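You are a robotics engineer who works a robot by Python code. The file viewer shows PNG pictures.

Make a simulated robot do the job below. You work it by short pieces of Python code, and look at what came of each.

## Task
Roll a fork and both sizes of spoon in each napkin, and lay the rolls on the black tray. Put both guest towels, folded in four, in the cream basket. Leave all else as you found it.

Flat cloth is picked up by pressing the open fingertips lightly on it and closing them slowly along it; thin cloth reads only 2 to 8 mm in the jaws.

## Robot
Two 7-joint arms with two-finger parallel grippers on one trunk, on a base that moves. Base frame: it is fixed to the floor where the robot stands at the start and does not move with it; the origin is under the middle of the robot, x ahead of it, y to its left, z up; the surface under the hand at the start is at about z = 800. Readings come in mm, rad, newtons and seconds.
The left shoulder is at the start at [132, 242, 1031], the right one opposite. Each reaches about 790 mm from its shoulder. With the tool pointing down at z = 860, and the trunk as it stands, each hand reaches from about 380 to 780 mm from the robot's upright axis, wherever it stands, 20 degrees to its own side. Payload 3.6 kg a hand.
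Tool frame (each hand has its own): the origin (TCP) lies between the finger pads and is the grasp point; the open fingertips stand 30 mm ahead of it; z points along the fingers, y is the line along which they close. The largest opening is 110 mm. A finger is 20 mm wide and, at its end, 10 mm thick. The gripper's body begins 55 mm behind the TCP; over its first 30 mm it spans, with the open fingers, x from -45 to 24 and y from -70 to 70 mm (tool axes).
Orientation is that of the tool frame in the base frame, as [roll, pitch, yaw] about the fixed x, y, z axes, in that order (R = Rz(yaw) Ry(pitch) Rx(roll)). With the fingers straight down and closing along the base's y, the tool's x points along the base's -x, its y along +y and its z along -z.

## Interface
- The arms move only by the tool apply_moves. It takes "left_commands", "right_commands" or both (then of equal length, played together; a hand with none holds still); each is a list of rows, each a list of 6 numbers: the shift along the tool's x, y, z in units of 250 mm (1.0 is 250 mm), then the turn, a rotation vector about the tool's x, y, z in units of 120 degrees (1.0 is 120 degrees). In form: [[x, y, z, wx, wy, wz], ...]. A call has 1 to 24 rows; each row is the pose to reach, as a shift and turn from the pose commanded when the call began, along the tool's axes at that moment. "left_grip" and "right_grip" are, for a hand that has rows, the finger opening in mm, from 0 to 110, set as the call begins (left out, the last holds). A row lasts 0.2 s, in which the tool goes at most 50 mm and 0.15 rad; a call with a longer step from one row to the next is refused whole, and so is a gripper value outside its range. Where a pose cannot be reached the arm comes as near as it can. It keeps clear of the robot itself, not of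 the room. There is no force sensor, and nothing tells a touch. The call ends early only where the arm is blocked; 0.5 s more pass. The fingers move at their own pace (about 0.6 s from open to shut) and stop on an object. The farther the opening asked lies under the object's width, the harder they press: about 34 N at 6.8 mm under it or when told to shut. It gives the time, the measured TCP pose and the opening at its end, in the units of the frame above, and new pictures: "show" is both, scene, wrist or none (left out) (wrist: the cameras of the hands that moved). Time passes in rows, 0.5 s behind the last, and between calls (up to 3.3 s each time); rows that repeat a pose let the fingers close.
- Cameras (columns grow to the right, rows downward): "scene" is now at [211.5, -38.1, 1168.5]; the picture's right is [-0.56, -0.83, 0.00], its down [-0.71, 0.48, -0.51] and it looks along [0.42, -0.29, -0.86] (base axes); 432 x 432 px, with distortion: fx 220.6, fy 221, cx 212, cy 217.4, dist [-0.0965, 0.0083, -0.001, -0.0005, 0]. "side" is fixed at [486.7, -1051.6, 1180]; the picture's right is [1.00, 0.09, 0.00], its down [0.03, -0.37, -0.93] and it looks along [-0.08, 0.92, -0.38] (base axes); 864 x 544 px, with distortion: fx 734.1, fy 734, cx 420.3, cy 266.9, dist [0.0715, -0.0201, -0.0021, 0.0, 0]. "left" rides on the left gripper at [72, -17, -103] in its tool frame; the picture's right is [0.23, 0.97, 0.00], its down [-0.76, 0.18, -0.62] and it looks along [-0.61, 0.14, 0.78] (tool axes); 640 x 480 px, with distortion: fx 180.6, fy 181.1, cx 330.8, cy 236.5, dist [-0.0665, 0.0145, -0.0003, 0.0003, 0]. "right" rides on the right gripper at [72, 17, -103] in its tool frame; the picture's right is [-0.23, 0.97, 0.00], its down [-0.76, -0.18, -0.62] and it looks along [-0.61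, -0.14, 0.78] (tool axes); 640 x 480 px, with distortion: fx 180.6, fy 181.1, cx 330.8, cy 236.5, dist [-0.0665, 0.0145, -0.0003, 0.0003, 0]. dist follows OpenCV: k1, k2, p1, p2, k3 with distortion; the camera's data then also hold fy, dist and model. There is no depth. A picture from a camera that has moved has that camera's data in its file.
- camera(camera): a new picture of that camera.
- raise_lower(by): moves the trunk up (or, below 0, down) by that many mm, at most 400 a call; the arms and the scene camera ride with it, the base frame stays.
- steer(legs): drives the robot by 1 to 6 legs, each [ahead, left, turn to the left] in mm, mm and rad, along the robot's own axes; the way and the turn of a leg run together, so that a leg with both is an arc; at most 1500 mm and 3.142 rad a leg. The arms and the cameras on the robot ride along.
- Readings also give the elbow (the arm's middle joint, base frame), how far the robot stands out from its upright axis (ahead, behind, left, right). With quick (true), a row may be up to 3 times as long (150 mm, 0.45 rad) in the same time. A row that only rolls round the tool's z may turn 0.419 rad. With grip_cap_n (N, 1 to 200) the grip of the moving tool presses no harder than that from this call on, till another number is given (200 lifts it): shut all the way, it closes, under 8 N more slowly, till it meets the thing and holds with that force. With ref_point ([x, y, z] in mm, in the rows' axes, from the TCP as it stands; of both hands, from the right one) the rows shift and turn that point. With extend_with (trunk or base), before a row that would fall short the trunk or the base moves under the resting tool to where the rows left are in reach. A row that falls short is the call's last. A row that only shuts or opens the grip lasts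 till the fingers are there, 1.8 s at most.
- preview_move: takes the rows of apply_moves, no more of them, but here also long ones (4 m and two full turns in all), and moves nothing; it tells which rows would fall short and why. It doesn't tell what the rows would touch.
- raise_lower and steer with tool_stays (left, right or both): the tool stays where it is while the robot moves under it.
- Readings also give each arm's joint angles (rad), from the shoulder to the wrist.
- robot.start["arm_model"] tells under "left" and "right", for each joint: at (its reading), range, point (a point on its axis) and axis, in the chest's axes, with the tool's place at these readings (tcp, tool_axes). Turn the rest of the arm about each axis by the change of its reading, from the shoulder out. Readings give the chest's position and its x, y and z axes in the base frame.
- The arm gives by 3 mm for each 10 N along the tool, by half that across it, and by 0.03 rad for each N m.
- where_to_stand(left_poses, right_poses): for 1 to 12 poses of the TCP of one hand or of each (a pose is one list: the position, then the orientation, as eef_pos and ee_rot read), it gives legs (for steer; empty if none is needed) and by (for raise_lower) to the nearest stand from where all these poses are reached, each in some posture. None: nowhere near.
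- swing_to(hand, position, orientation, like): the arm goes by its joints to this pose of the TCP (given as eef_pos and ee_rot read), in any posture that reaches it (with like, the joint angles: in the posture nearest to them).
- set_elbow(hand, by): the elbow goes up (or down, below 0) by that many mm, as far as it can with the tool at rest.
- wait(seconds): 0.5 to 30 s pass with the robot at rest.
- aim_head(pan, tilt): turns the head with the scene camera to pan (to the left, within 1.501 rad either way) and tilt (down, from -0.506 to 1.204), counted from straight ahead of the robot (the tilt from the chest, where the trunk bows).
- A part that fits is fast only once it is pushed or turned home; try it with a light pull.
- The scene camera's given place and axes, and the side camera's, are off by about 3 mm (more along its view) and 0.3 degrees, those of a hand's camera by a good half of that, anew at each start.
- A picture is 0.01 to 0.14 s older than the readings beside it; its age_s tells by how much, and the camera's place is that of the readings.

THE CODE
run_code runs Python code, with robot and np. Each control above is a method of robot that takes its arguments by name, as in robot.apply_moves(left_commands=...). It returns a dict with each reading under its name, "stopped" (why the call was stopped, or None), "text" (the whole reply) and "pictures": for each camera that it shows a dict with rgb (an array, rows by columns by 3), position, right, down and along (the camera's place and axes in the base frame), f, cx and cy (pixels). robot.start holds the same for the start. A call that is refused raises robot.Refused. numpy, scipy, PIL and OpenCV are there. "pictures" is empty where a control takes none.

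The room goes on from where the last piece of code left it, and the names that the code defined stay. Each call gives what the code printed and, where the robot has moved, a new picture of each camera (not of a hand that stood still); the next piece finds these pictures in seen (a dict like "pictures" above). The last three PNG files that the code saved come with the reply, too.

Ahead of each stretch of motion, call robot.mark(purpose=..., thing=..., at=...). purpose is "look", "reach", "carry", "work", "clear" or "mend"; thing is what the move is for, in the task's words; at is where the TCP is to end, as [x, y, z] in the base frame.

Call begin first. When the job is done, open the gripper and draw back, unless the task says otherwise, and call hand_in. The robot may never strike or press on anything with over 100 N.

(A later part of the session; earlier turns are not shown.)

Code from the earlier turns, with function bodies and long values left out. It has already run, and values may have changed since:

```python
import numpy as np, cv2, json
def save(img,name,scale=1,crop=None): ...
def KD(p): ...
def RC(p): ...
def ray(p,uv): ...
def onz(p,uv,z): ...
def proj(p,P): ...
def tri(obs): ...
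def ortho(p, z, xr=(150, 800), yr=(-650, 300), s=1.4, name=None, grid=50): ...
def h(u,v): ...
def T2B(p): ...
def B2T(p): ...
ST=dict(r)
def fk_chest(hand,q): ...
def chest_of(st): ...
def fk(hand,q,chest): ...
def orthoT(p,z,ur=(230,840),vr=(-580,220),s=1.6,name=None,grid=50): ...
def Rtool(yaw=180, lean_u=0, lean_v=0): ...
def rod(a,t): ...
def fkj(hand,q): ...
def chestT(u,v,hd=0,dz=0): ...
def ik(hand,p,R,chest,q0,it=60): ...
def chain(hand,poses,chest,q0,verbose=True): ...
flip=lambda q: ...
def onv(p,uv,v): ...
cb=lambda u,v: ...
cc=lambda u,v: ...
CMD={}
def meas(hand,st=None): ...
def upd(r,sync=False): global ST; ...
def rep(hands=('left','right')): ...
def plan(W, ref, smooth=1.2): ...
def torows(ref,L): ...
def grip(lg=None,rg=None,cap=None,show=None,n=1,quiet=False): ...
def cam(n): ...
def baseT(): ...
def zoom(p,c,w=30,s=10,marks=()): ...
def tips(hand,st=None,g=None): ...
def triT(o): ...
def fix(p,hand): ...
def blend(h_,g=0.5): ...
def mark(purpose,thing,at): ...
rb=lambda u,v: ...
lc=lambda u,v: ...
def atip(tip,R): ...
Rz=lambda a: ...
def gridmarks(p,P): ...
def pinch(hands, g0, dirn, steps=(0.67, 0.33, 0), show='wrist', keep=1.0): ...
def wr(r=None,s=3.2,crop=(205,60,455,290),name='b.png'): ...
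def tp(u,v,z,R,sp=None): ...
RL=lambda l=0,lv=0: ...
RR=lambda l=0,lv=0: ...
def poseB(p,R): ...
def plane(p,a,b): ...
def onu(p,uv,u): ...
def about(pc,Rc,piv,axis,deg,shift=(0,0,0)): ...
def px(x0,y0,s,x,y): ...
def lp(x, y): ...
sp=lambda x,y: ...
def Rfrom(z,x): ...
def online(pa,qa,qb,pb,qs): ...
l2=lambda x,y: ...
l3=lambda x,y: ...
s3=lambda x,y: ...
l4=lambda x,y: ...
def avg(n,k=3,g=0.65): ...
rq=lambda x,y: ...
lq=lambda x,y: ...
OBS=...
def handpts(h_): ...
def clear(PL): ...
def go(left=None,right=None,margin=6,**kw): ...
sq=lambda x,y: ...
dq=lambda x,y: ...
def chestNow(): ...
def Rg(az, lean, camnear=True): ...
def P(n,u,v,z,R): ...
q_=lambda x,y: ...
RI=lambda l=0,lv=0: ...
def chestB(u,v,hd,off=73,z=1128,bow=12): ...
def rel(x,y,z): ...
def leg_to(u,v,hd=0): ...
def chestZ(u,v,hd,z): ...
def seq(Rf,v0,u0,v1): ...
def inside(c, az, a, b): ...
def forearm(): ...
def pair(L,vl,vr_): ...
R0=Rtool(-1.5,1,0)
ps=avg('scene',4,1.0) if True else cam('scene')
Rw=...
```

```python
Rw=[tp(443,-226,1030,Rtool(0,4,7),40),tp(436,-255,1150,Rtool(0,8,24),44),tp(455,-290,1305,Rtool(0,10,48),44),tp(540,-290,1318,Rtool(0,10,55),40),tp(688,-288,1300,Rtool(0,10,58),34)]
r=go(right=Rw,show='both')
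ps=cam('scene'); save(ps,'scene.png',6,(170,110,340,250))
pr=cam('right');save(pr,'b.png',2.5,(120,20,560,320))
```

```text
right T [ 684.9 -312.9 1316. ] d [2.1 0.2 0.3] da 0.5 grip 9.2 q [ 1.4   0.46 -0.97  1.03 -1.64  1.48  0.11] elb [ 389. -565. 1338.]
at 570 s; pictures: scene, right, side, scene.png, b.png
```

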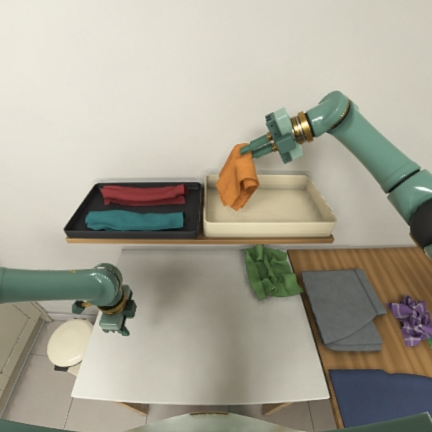

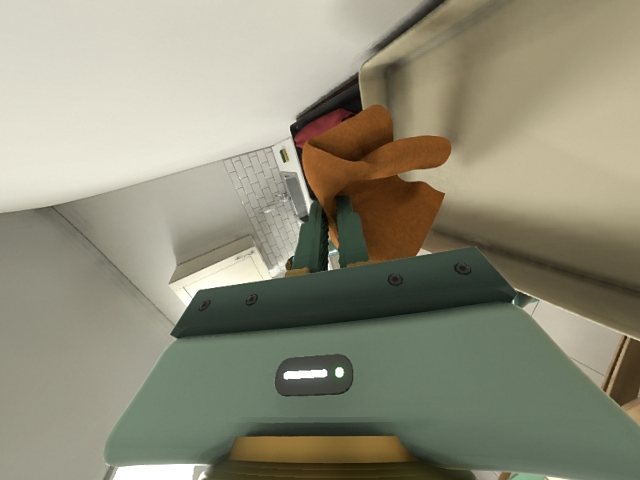

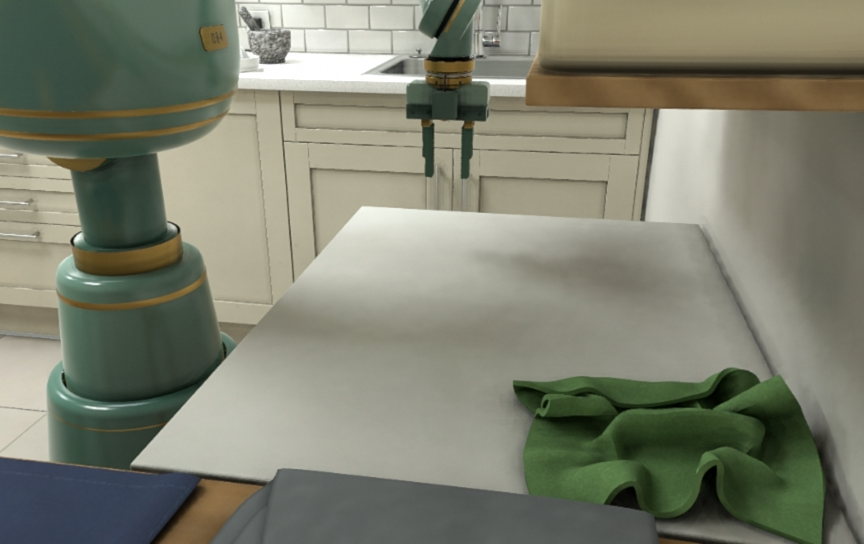

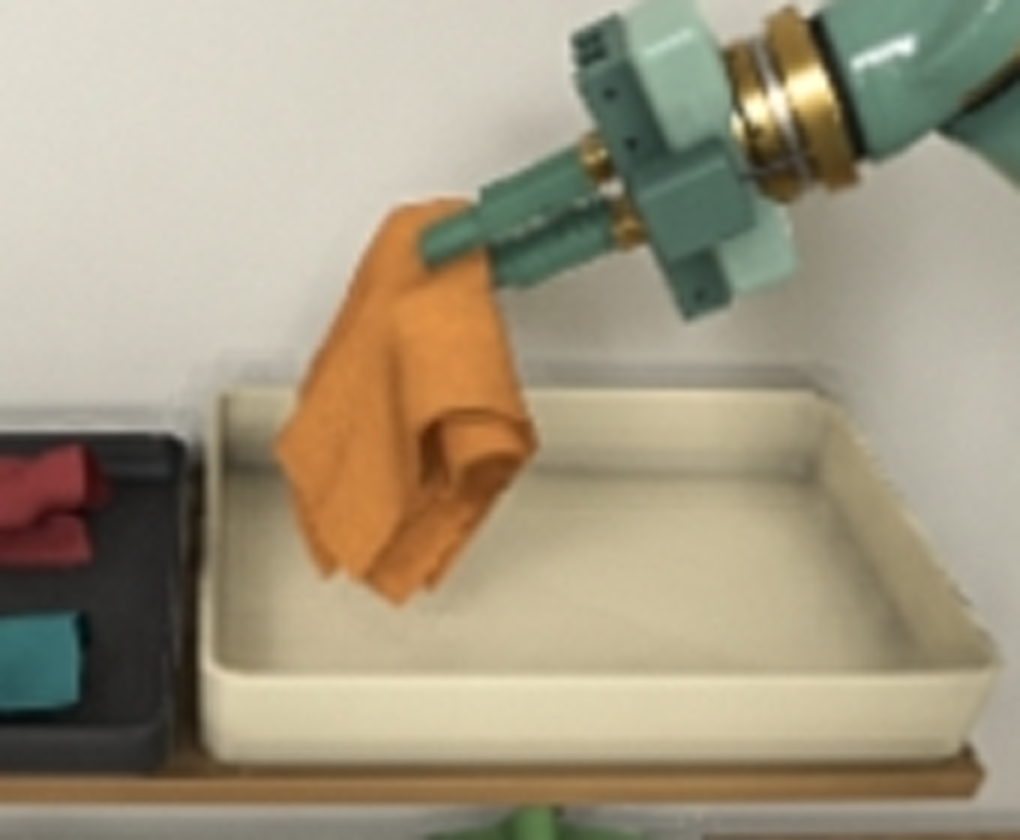

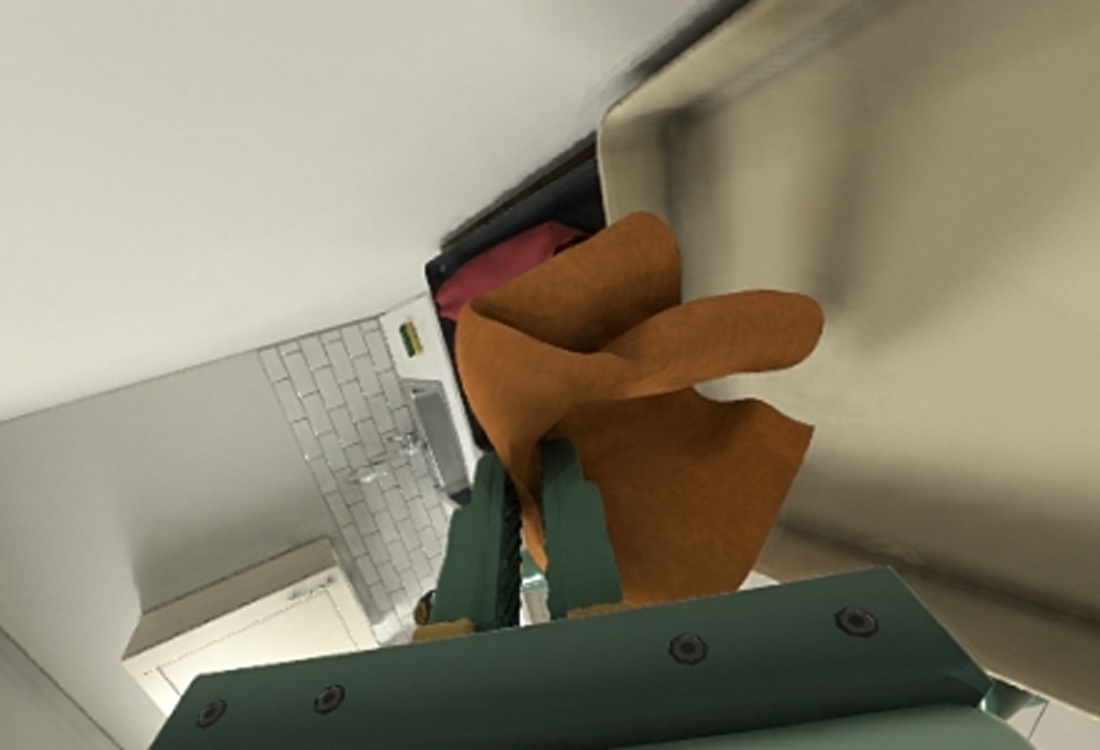

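```python
Rw=[tp(686,-245,1290,Rtool(0,7,28),20),tp(686,-236,1266,Rtool(0,6,14),14)]
r=go(right=Rw,show='both')
ps=cam('scene'); save(ps,'scene.png',6,(170,110,340,250))
pr=cam('right');save(pr,'b.png',2.5,(120,20,560,320))
```

```text
right T [ 683.7 -243.4 1294.2] d [ 0.9 -0.2 -0.7] da 0.3 grip 9.2 q [ 1.76  0.01 -1.5   0.58 -1.98  1.83  0.02] elb [ 410. -421. 1430.]
at 574 s; pictures: scene, right, side, scene.png, b.png
```

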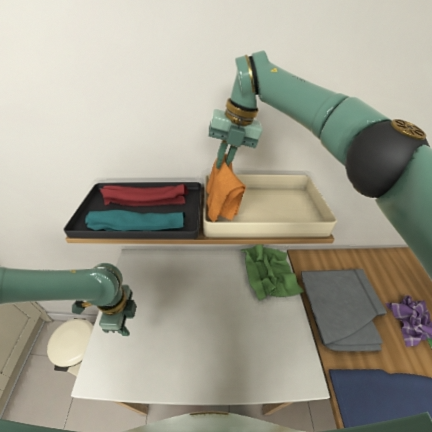

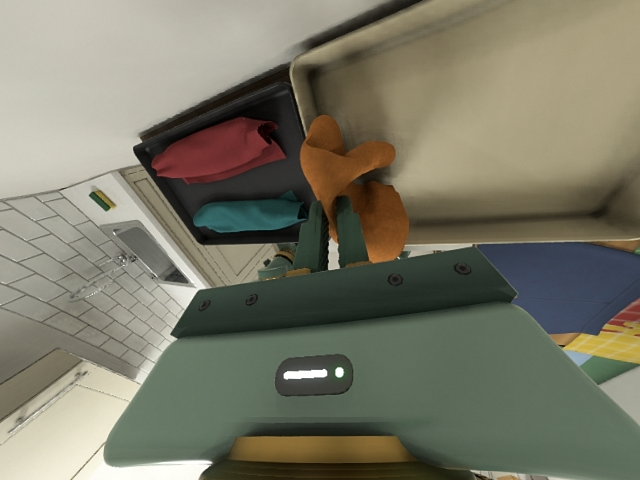

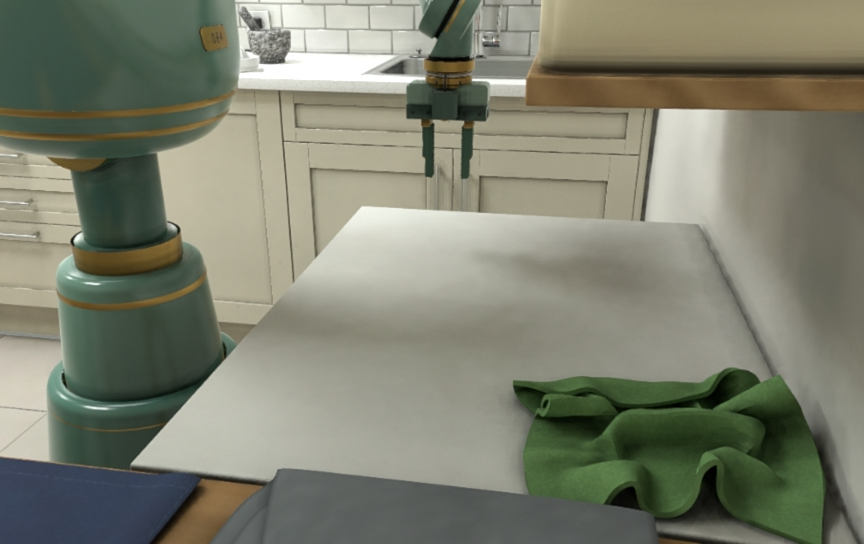

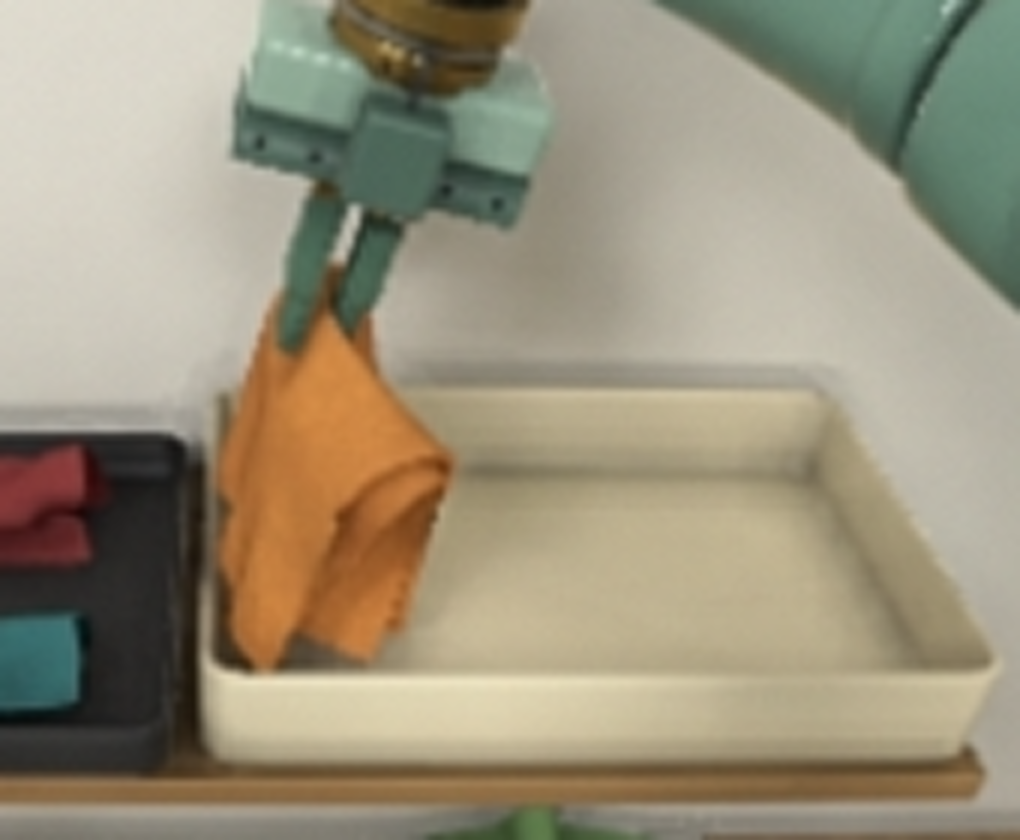

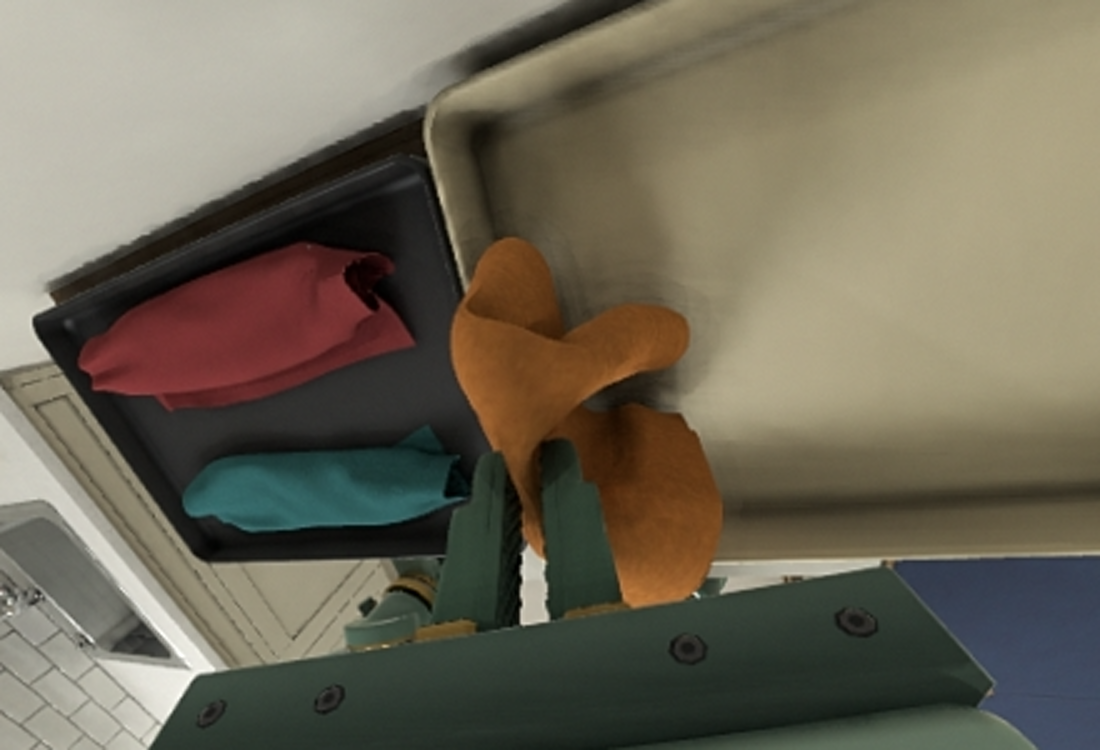

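```python
Rw=[tp(687,-264,1250,Rtool(0,6,17),16),tp(689,-305,1222,Rtool(0,6,24),18),tp(690,-335,1190,Rtool(0,6,32),14)]
r=go(right=Rw,show='both')
ps=cam('scene'); save(ps,'scene.png',6,(170,110,340,250))
pr=cam('right');save(pr,'b.png',2.5,(120,20,560,320))
```

```text
right T [ 687.7 -349.3 1214.9] d [ 0.8  1.5 -0.4] da 0.3 grip 9.2 q [ 1.48  0.42 -1.3   0.89 -1.81  1.6  -0.03] elb [ 397. -547. 1354.]
at 577 s; pictures: scene, right, side, scene.png, b.png
```

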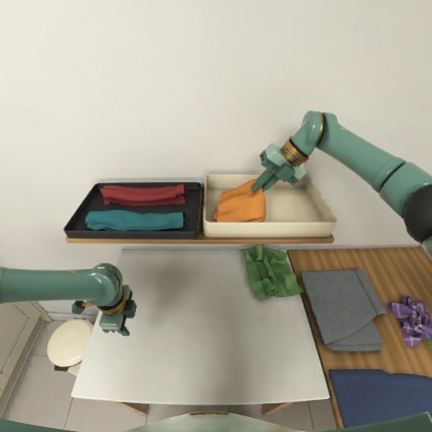

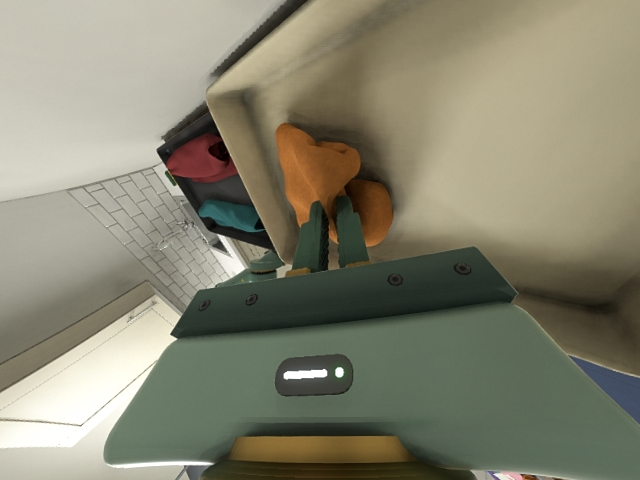

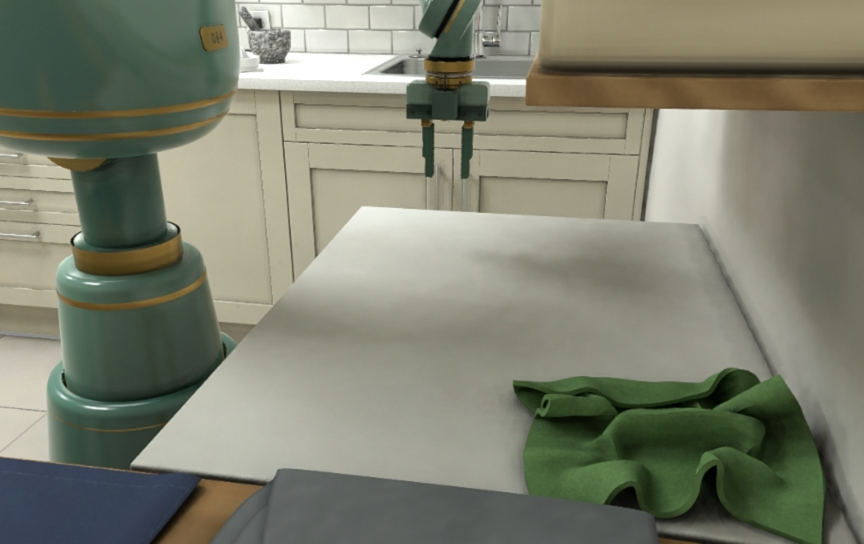

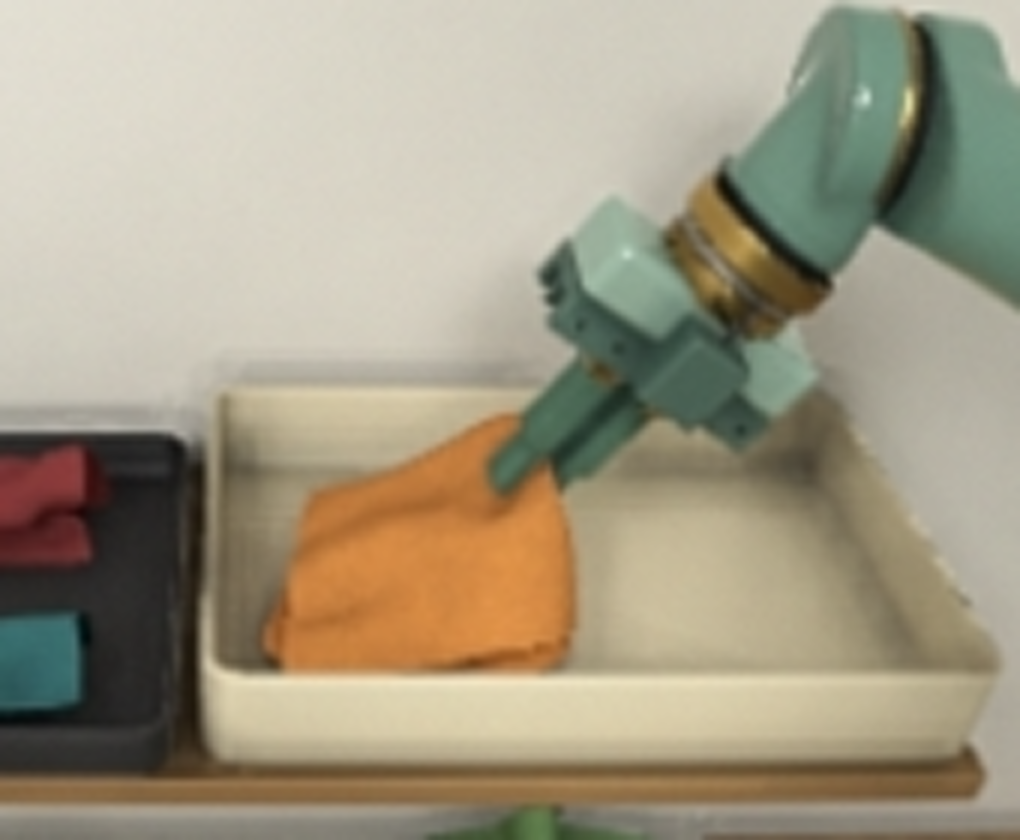

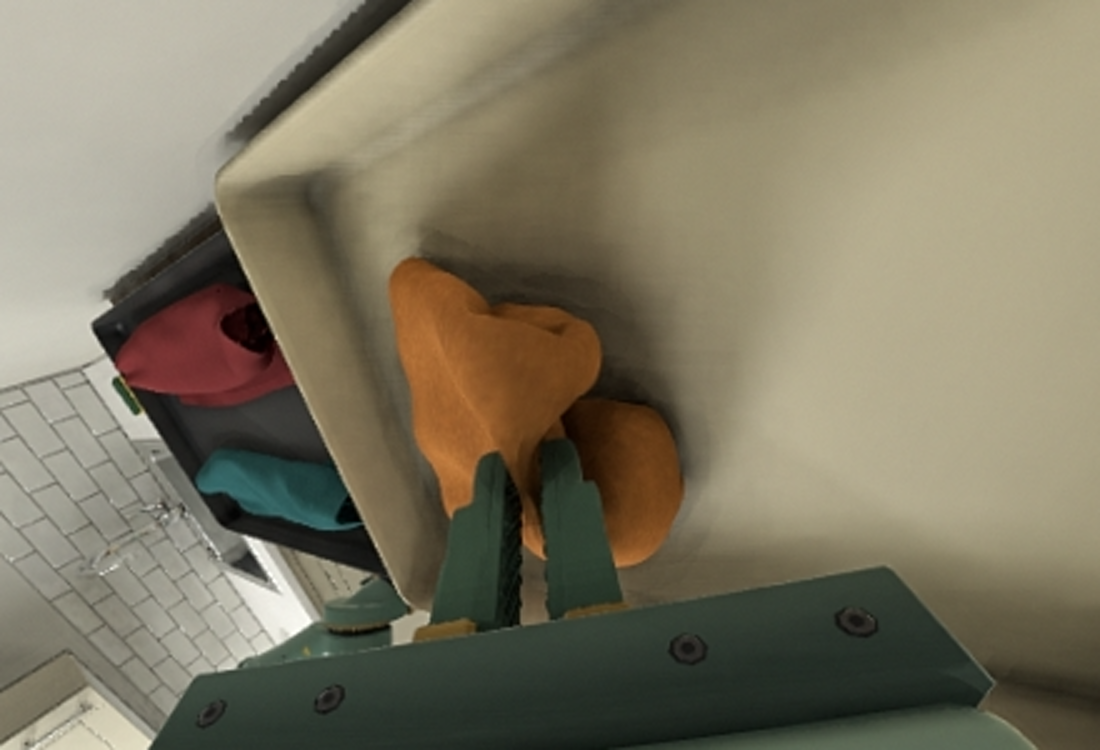

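```python
Rw=[tp(695,-351,1166,Rtool(0,6,40),12),tp(699,-356,1146,Rtool(0,5,46),10)]
print(clear(plan({'right':Rw},{'right':CMD['right']})))
r=go(right=Rw,show='both')
ps=cam('scene'); save(ps,'scene.png',6,(170,110,340,250))
pr=cam('right');save(pr,'b.png',2.5,(120,20,560,320))
```

```text
{'right': (20.3, 'body', 'basket right', 6)}
right T [ 696.1 -378.  1167. ] d [-0.3 -0.5  0.2] da 0.2 grip 9.3 q [ 1.34  0.41 -1.18  0.66 -1.62  1.58 -0.33] elb [ 392. -547. 1314.]
at 579 s; pictures: scene, right, side, scene.png, b.png
```

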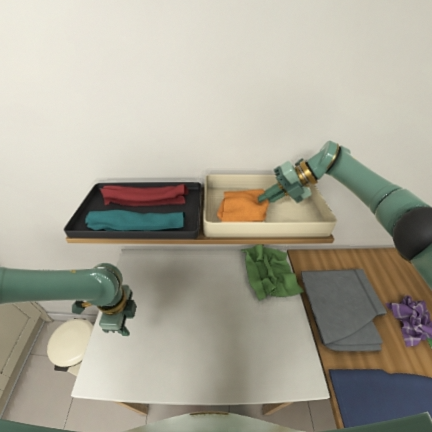

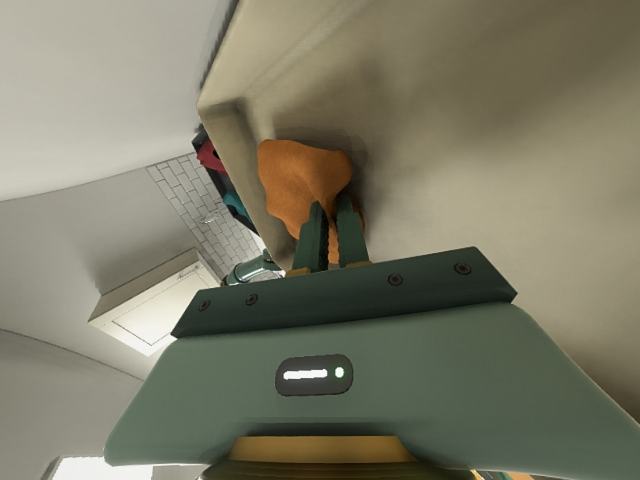

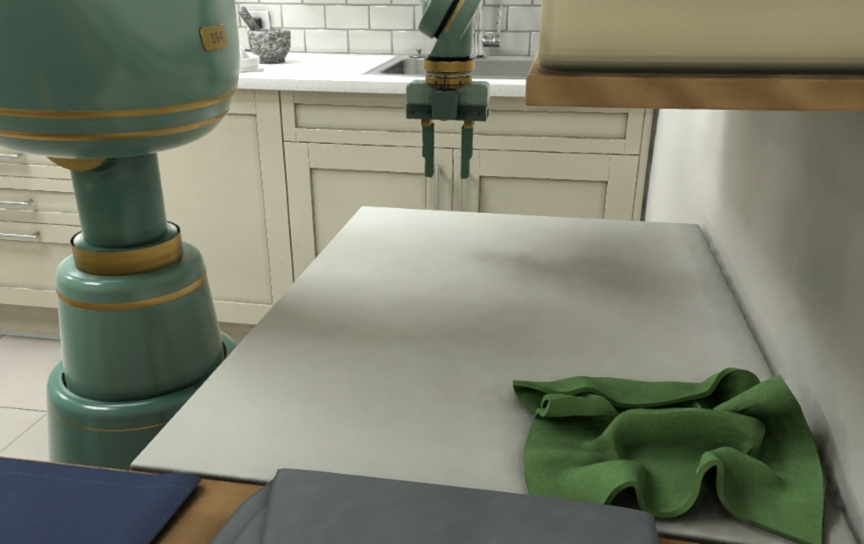

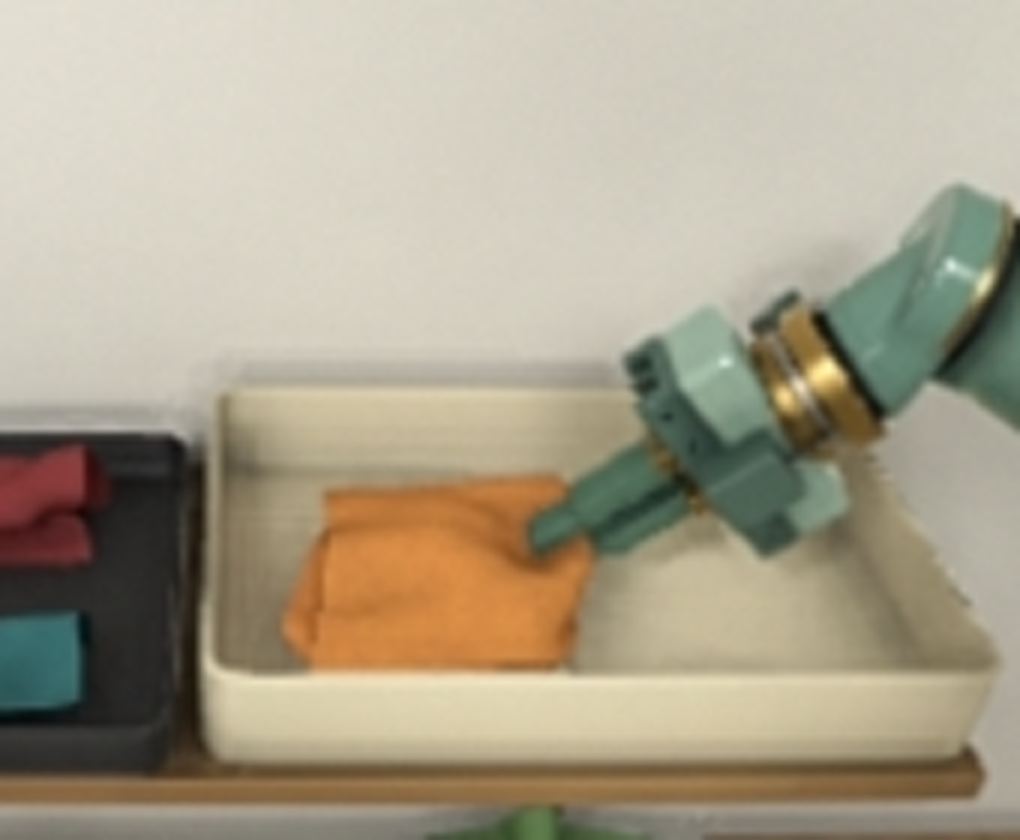

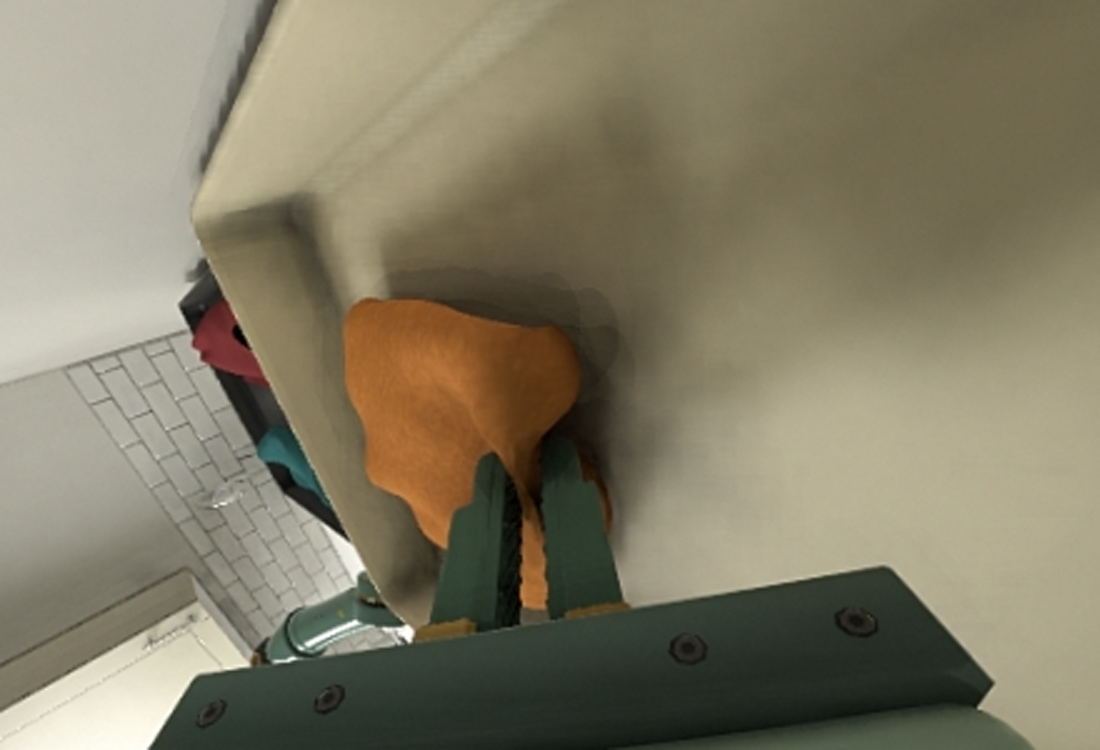

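```python
mark('clear','orange guest towel',(660,-385,1290))
Rw=[tp(699,-360,1152,Rtool(0,5,46),3),tp(697,-388,1184,Rtool(0,5,40),14),tp(665,-375,1262,Rtool(0,8,20),26)]
print(clear(plan({'right':Rw},{'right':CMD['right']})))
r=go(right=Rw,rg=30,show='both',smooth=0.8)
ps=avg('scene',3,1.0); save(ps,'scene.png',6,(170,110,340,250))
pr=avg('right',3,1.0);save(pr,'b.png',3.5,(170,40,450,290))
orthoT(pr,1140,(560,830),(-480,-160),2.6,'o.png',grid=20)
```

```text
{'right': (20.6, 'body', 'basket right', 0)}
right T [ 660.2 -384.2 1289.7] d [-0.6  0.9 -0.2] da 0.2 grip 30.2 q [ 1.69  0.54 -1.42  1.12 -1.93  1.77  0.08] elb [ 383. -581. 1407.]
at 581 s; pictures: scene, right, side, scene.png, b.png, o.png
```

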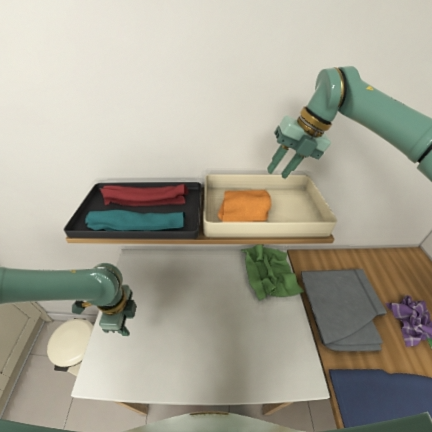

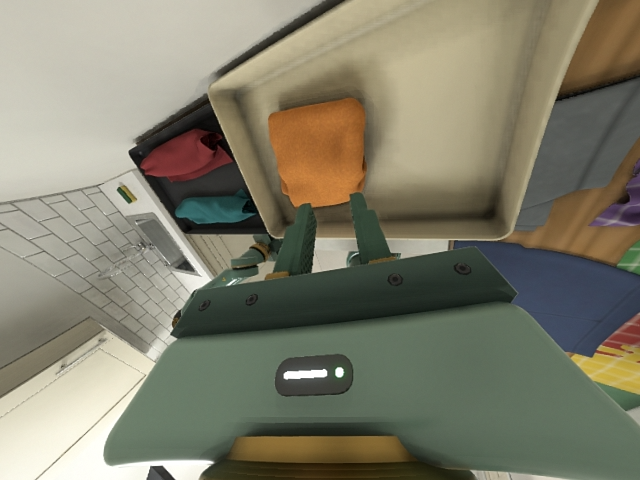

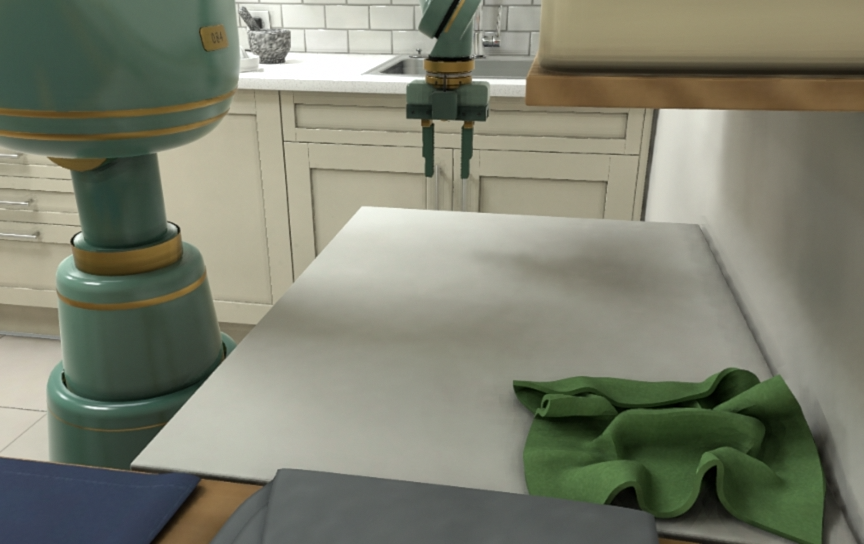

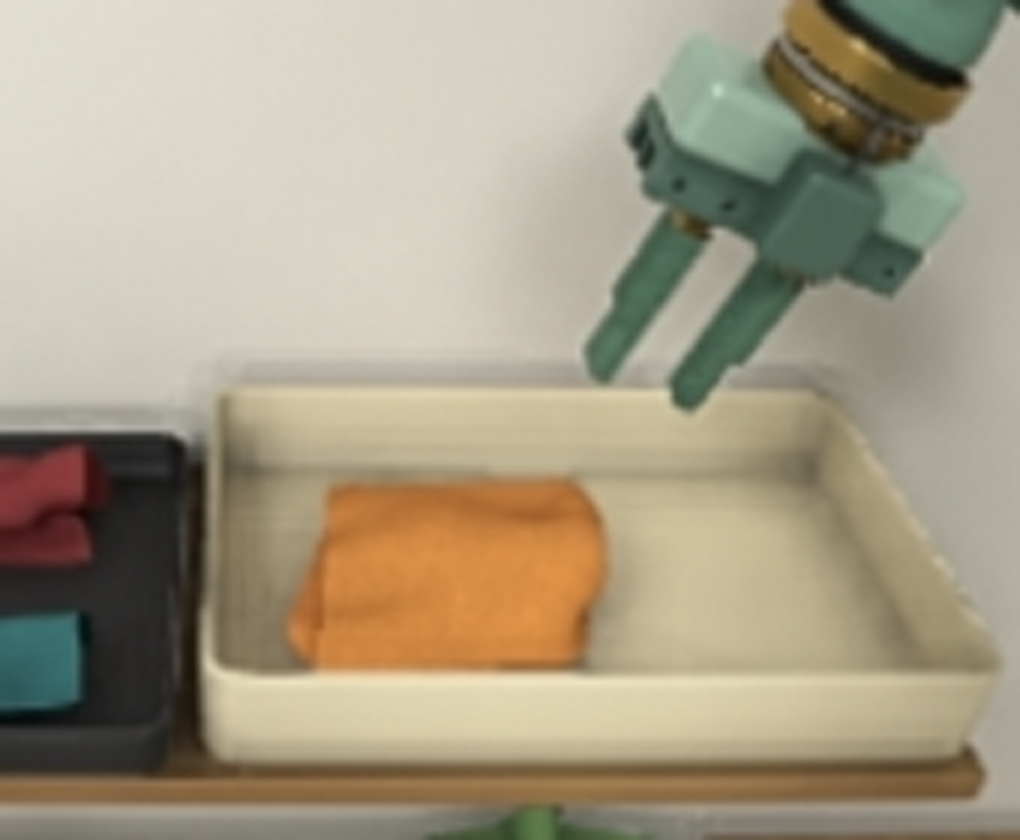

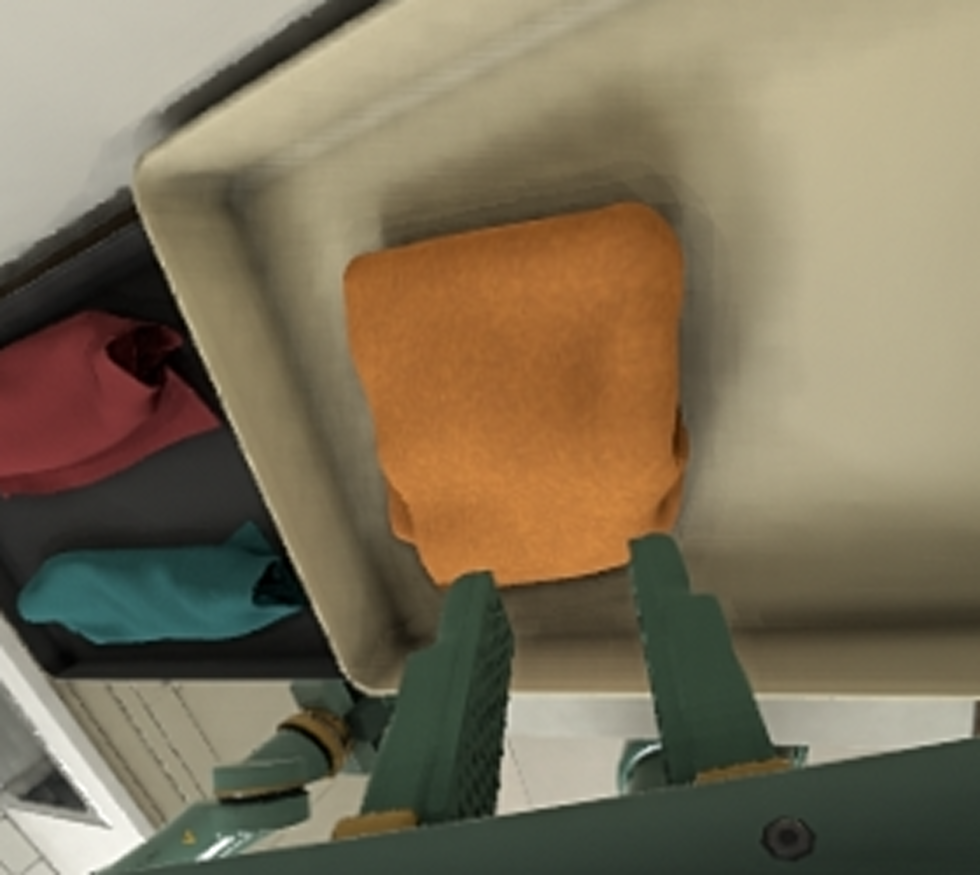

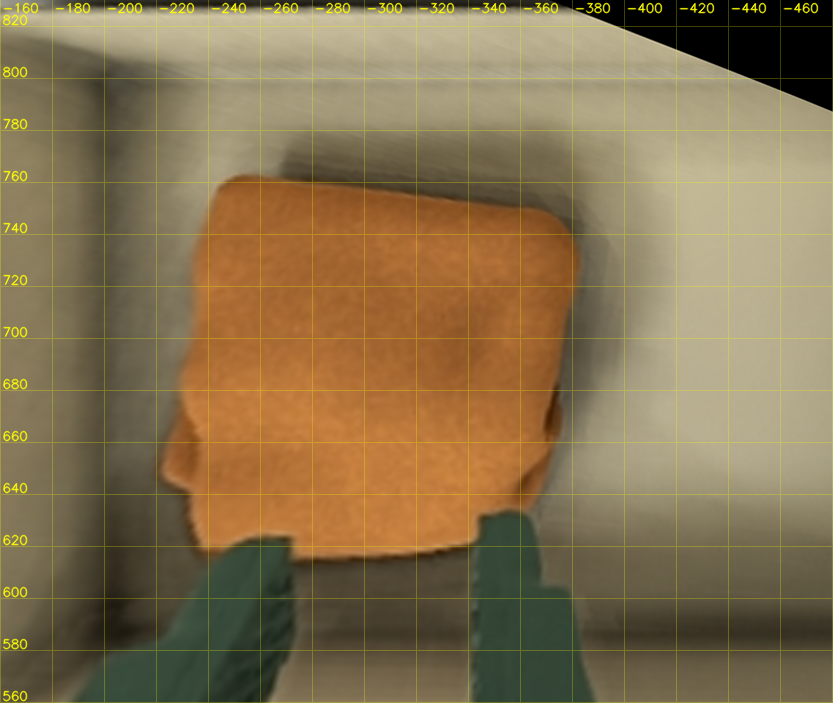

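```python
pr=avg('right',8,1.0);save(pr,'b.png',9,(260,90,380,215))
ps=avg('scene',8,1.0); save(ps,'scene.png',14,(205,180,280,232))
```

```text
at 581 s; pictures: b.png, scene.png
```

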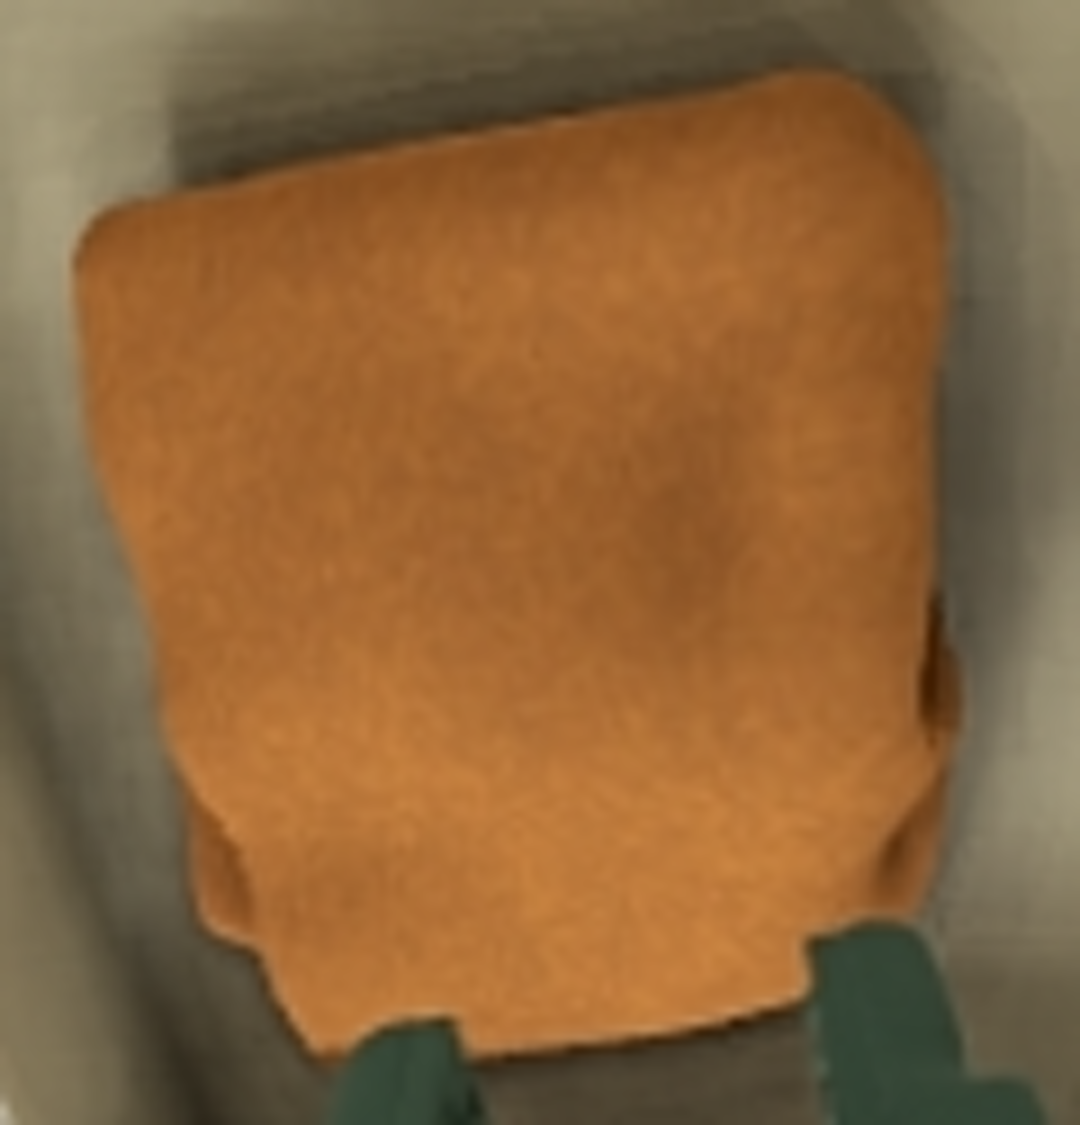

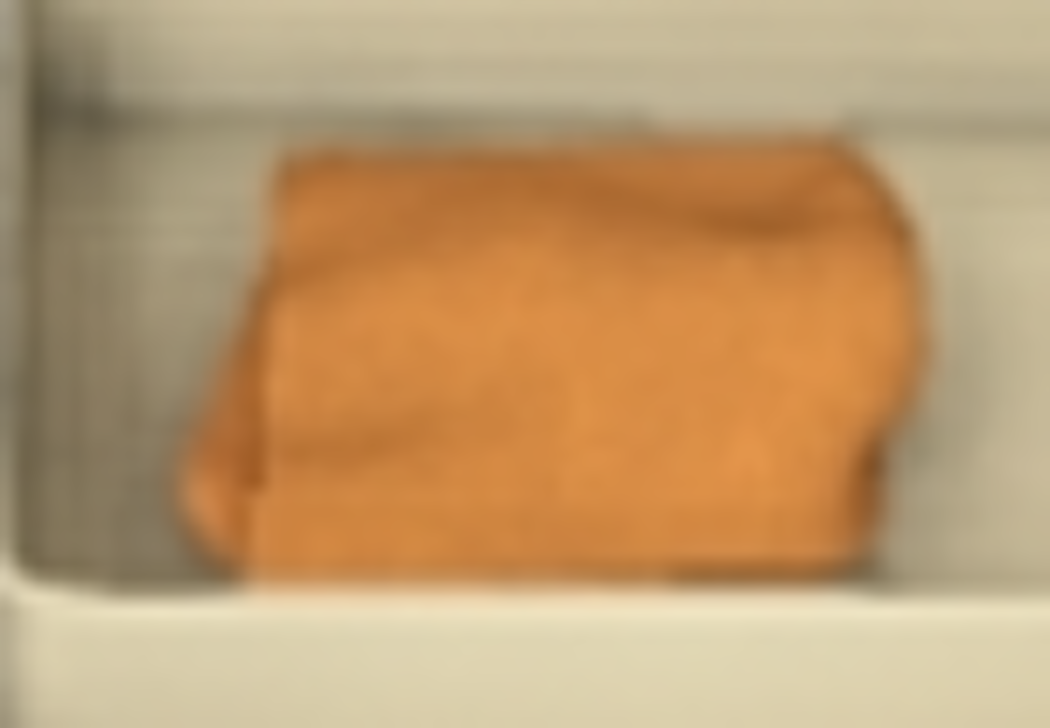

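```python
Rw=[tp(630,-310,1245,Rtool(45,14,8),36),tp(598,-268,1212,Rtool(100,14,-12),30)]
q=chain('right',[('w%d'%i,w[0],w[1]) for i,w in enumerate(Rw)],chestNow(),ST['right_joint angles'])
PL=go(right=Rw,dry=True)
mark('look','orange guest towel',(591,-262,1240))
r=go(right=Rw,rg=50)
pr=avg('right',8,1.0);save(pr,'a.png',2,None)
c_=proj(pr,T2B(np.array([670,-290,1138.])));print(c_)
x0,y0=int(c_[0]-100),int(c_[1]-90)
save(pr,'b.png',5.5,(x0,max(y0,0),x0+200,y0+170))
```

```text
r w0             err    0   0 q [ 1.8  0.5 -1.6  1.4 -2.1  1.7 -0.3] elb [ 390. -559. 1426.] wr [ 577. -340. 1456.]
r w1             err    0   0 q [ 1.9  0.2 -1.9  1.4 -2.1  1.8 -1.1] elb [ 402. -472. 1463.] wr [ 545. -224. 1421.]
clearance {'right': (81.2, 'camera', 'wall', 0)}
16 rows; every row is in reach
right T [ 589.8 -261.9 1240.3] d [-0.9  0.1 -0.2] da 0.3 grip 50.1 q [ 1.9   0.18 -1.86  1.4  -2.11  1.79 -1.14] elb [ 401. -469. 1464.]
[375.30008425 172.25695952]
at 585 s; pictures: scene, right, side, a.png, b.png
```

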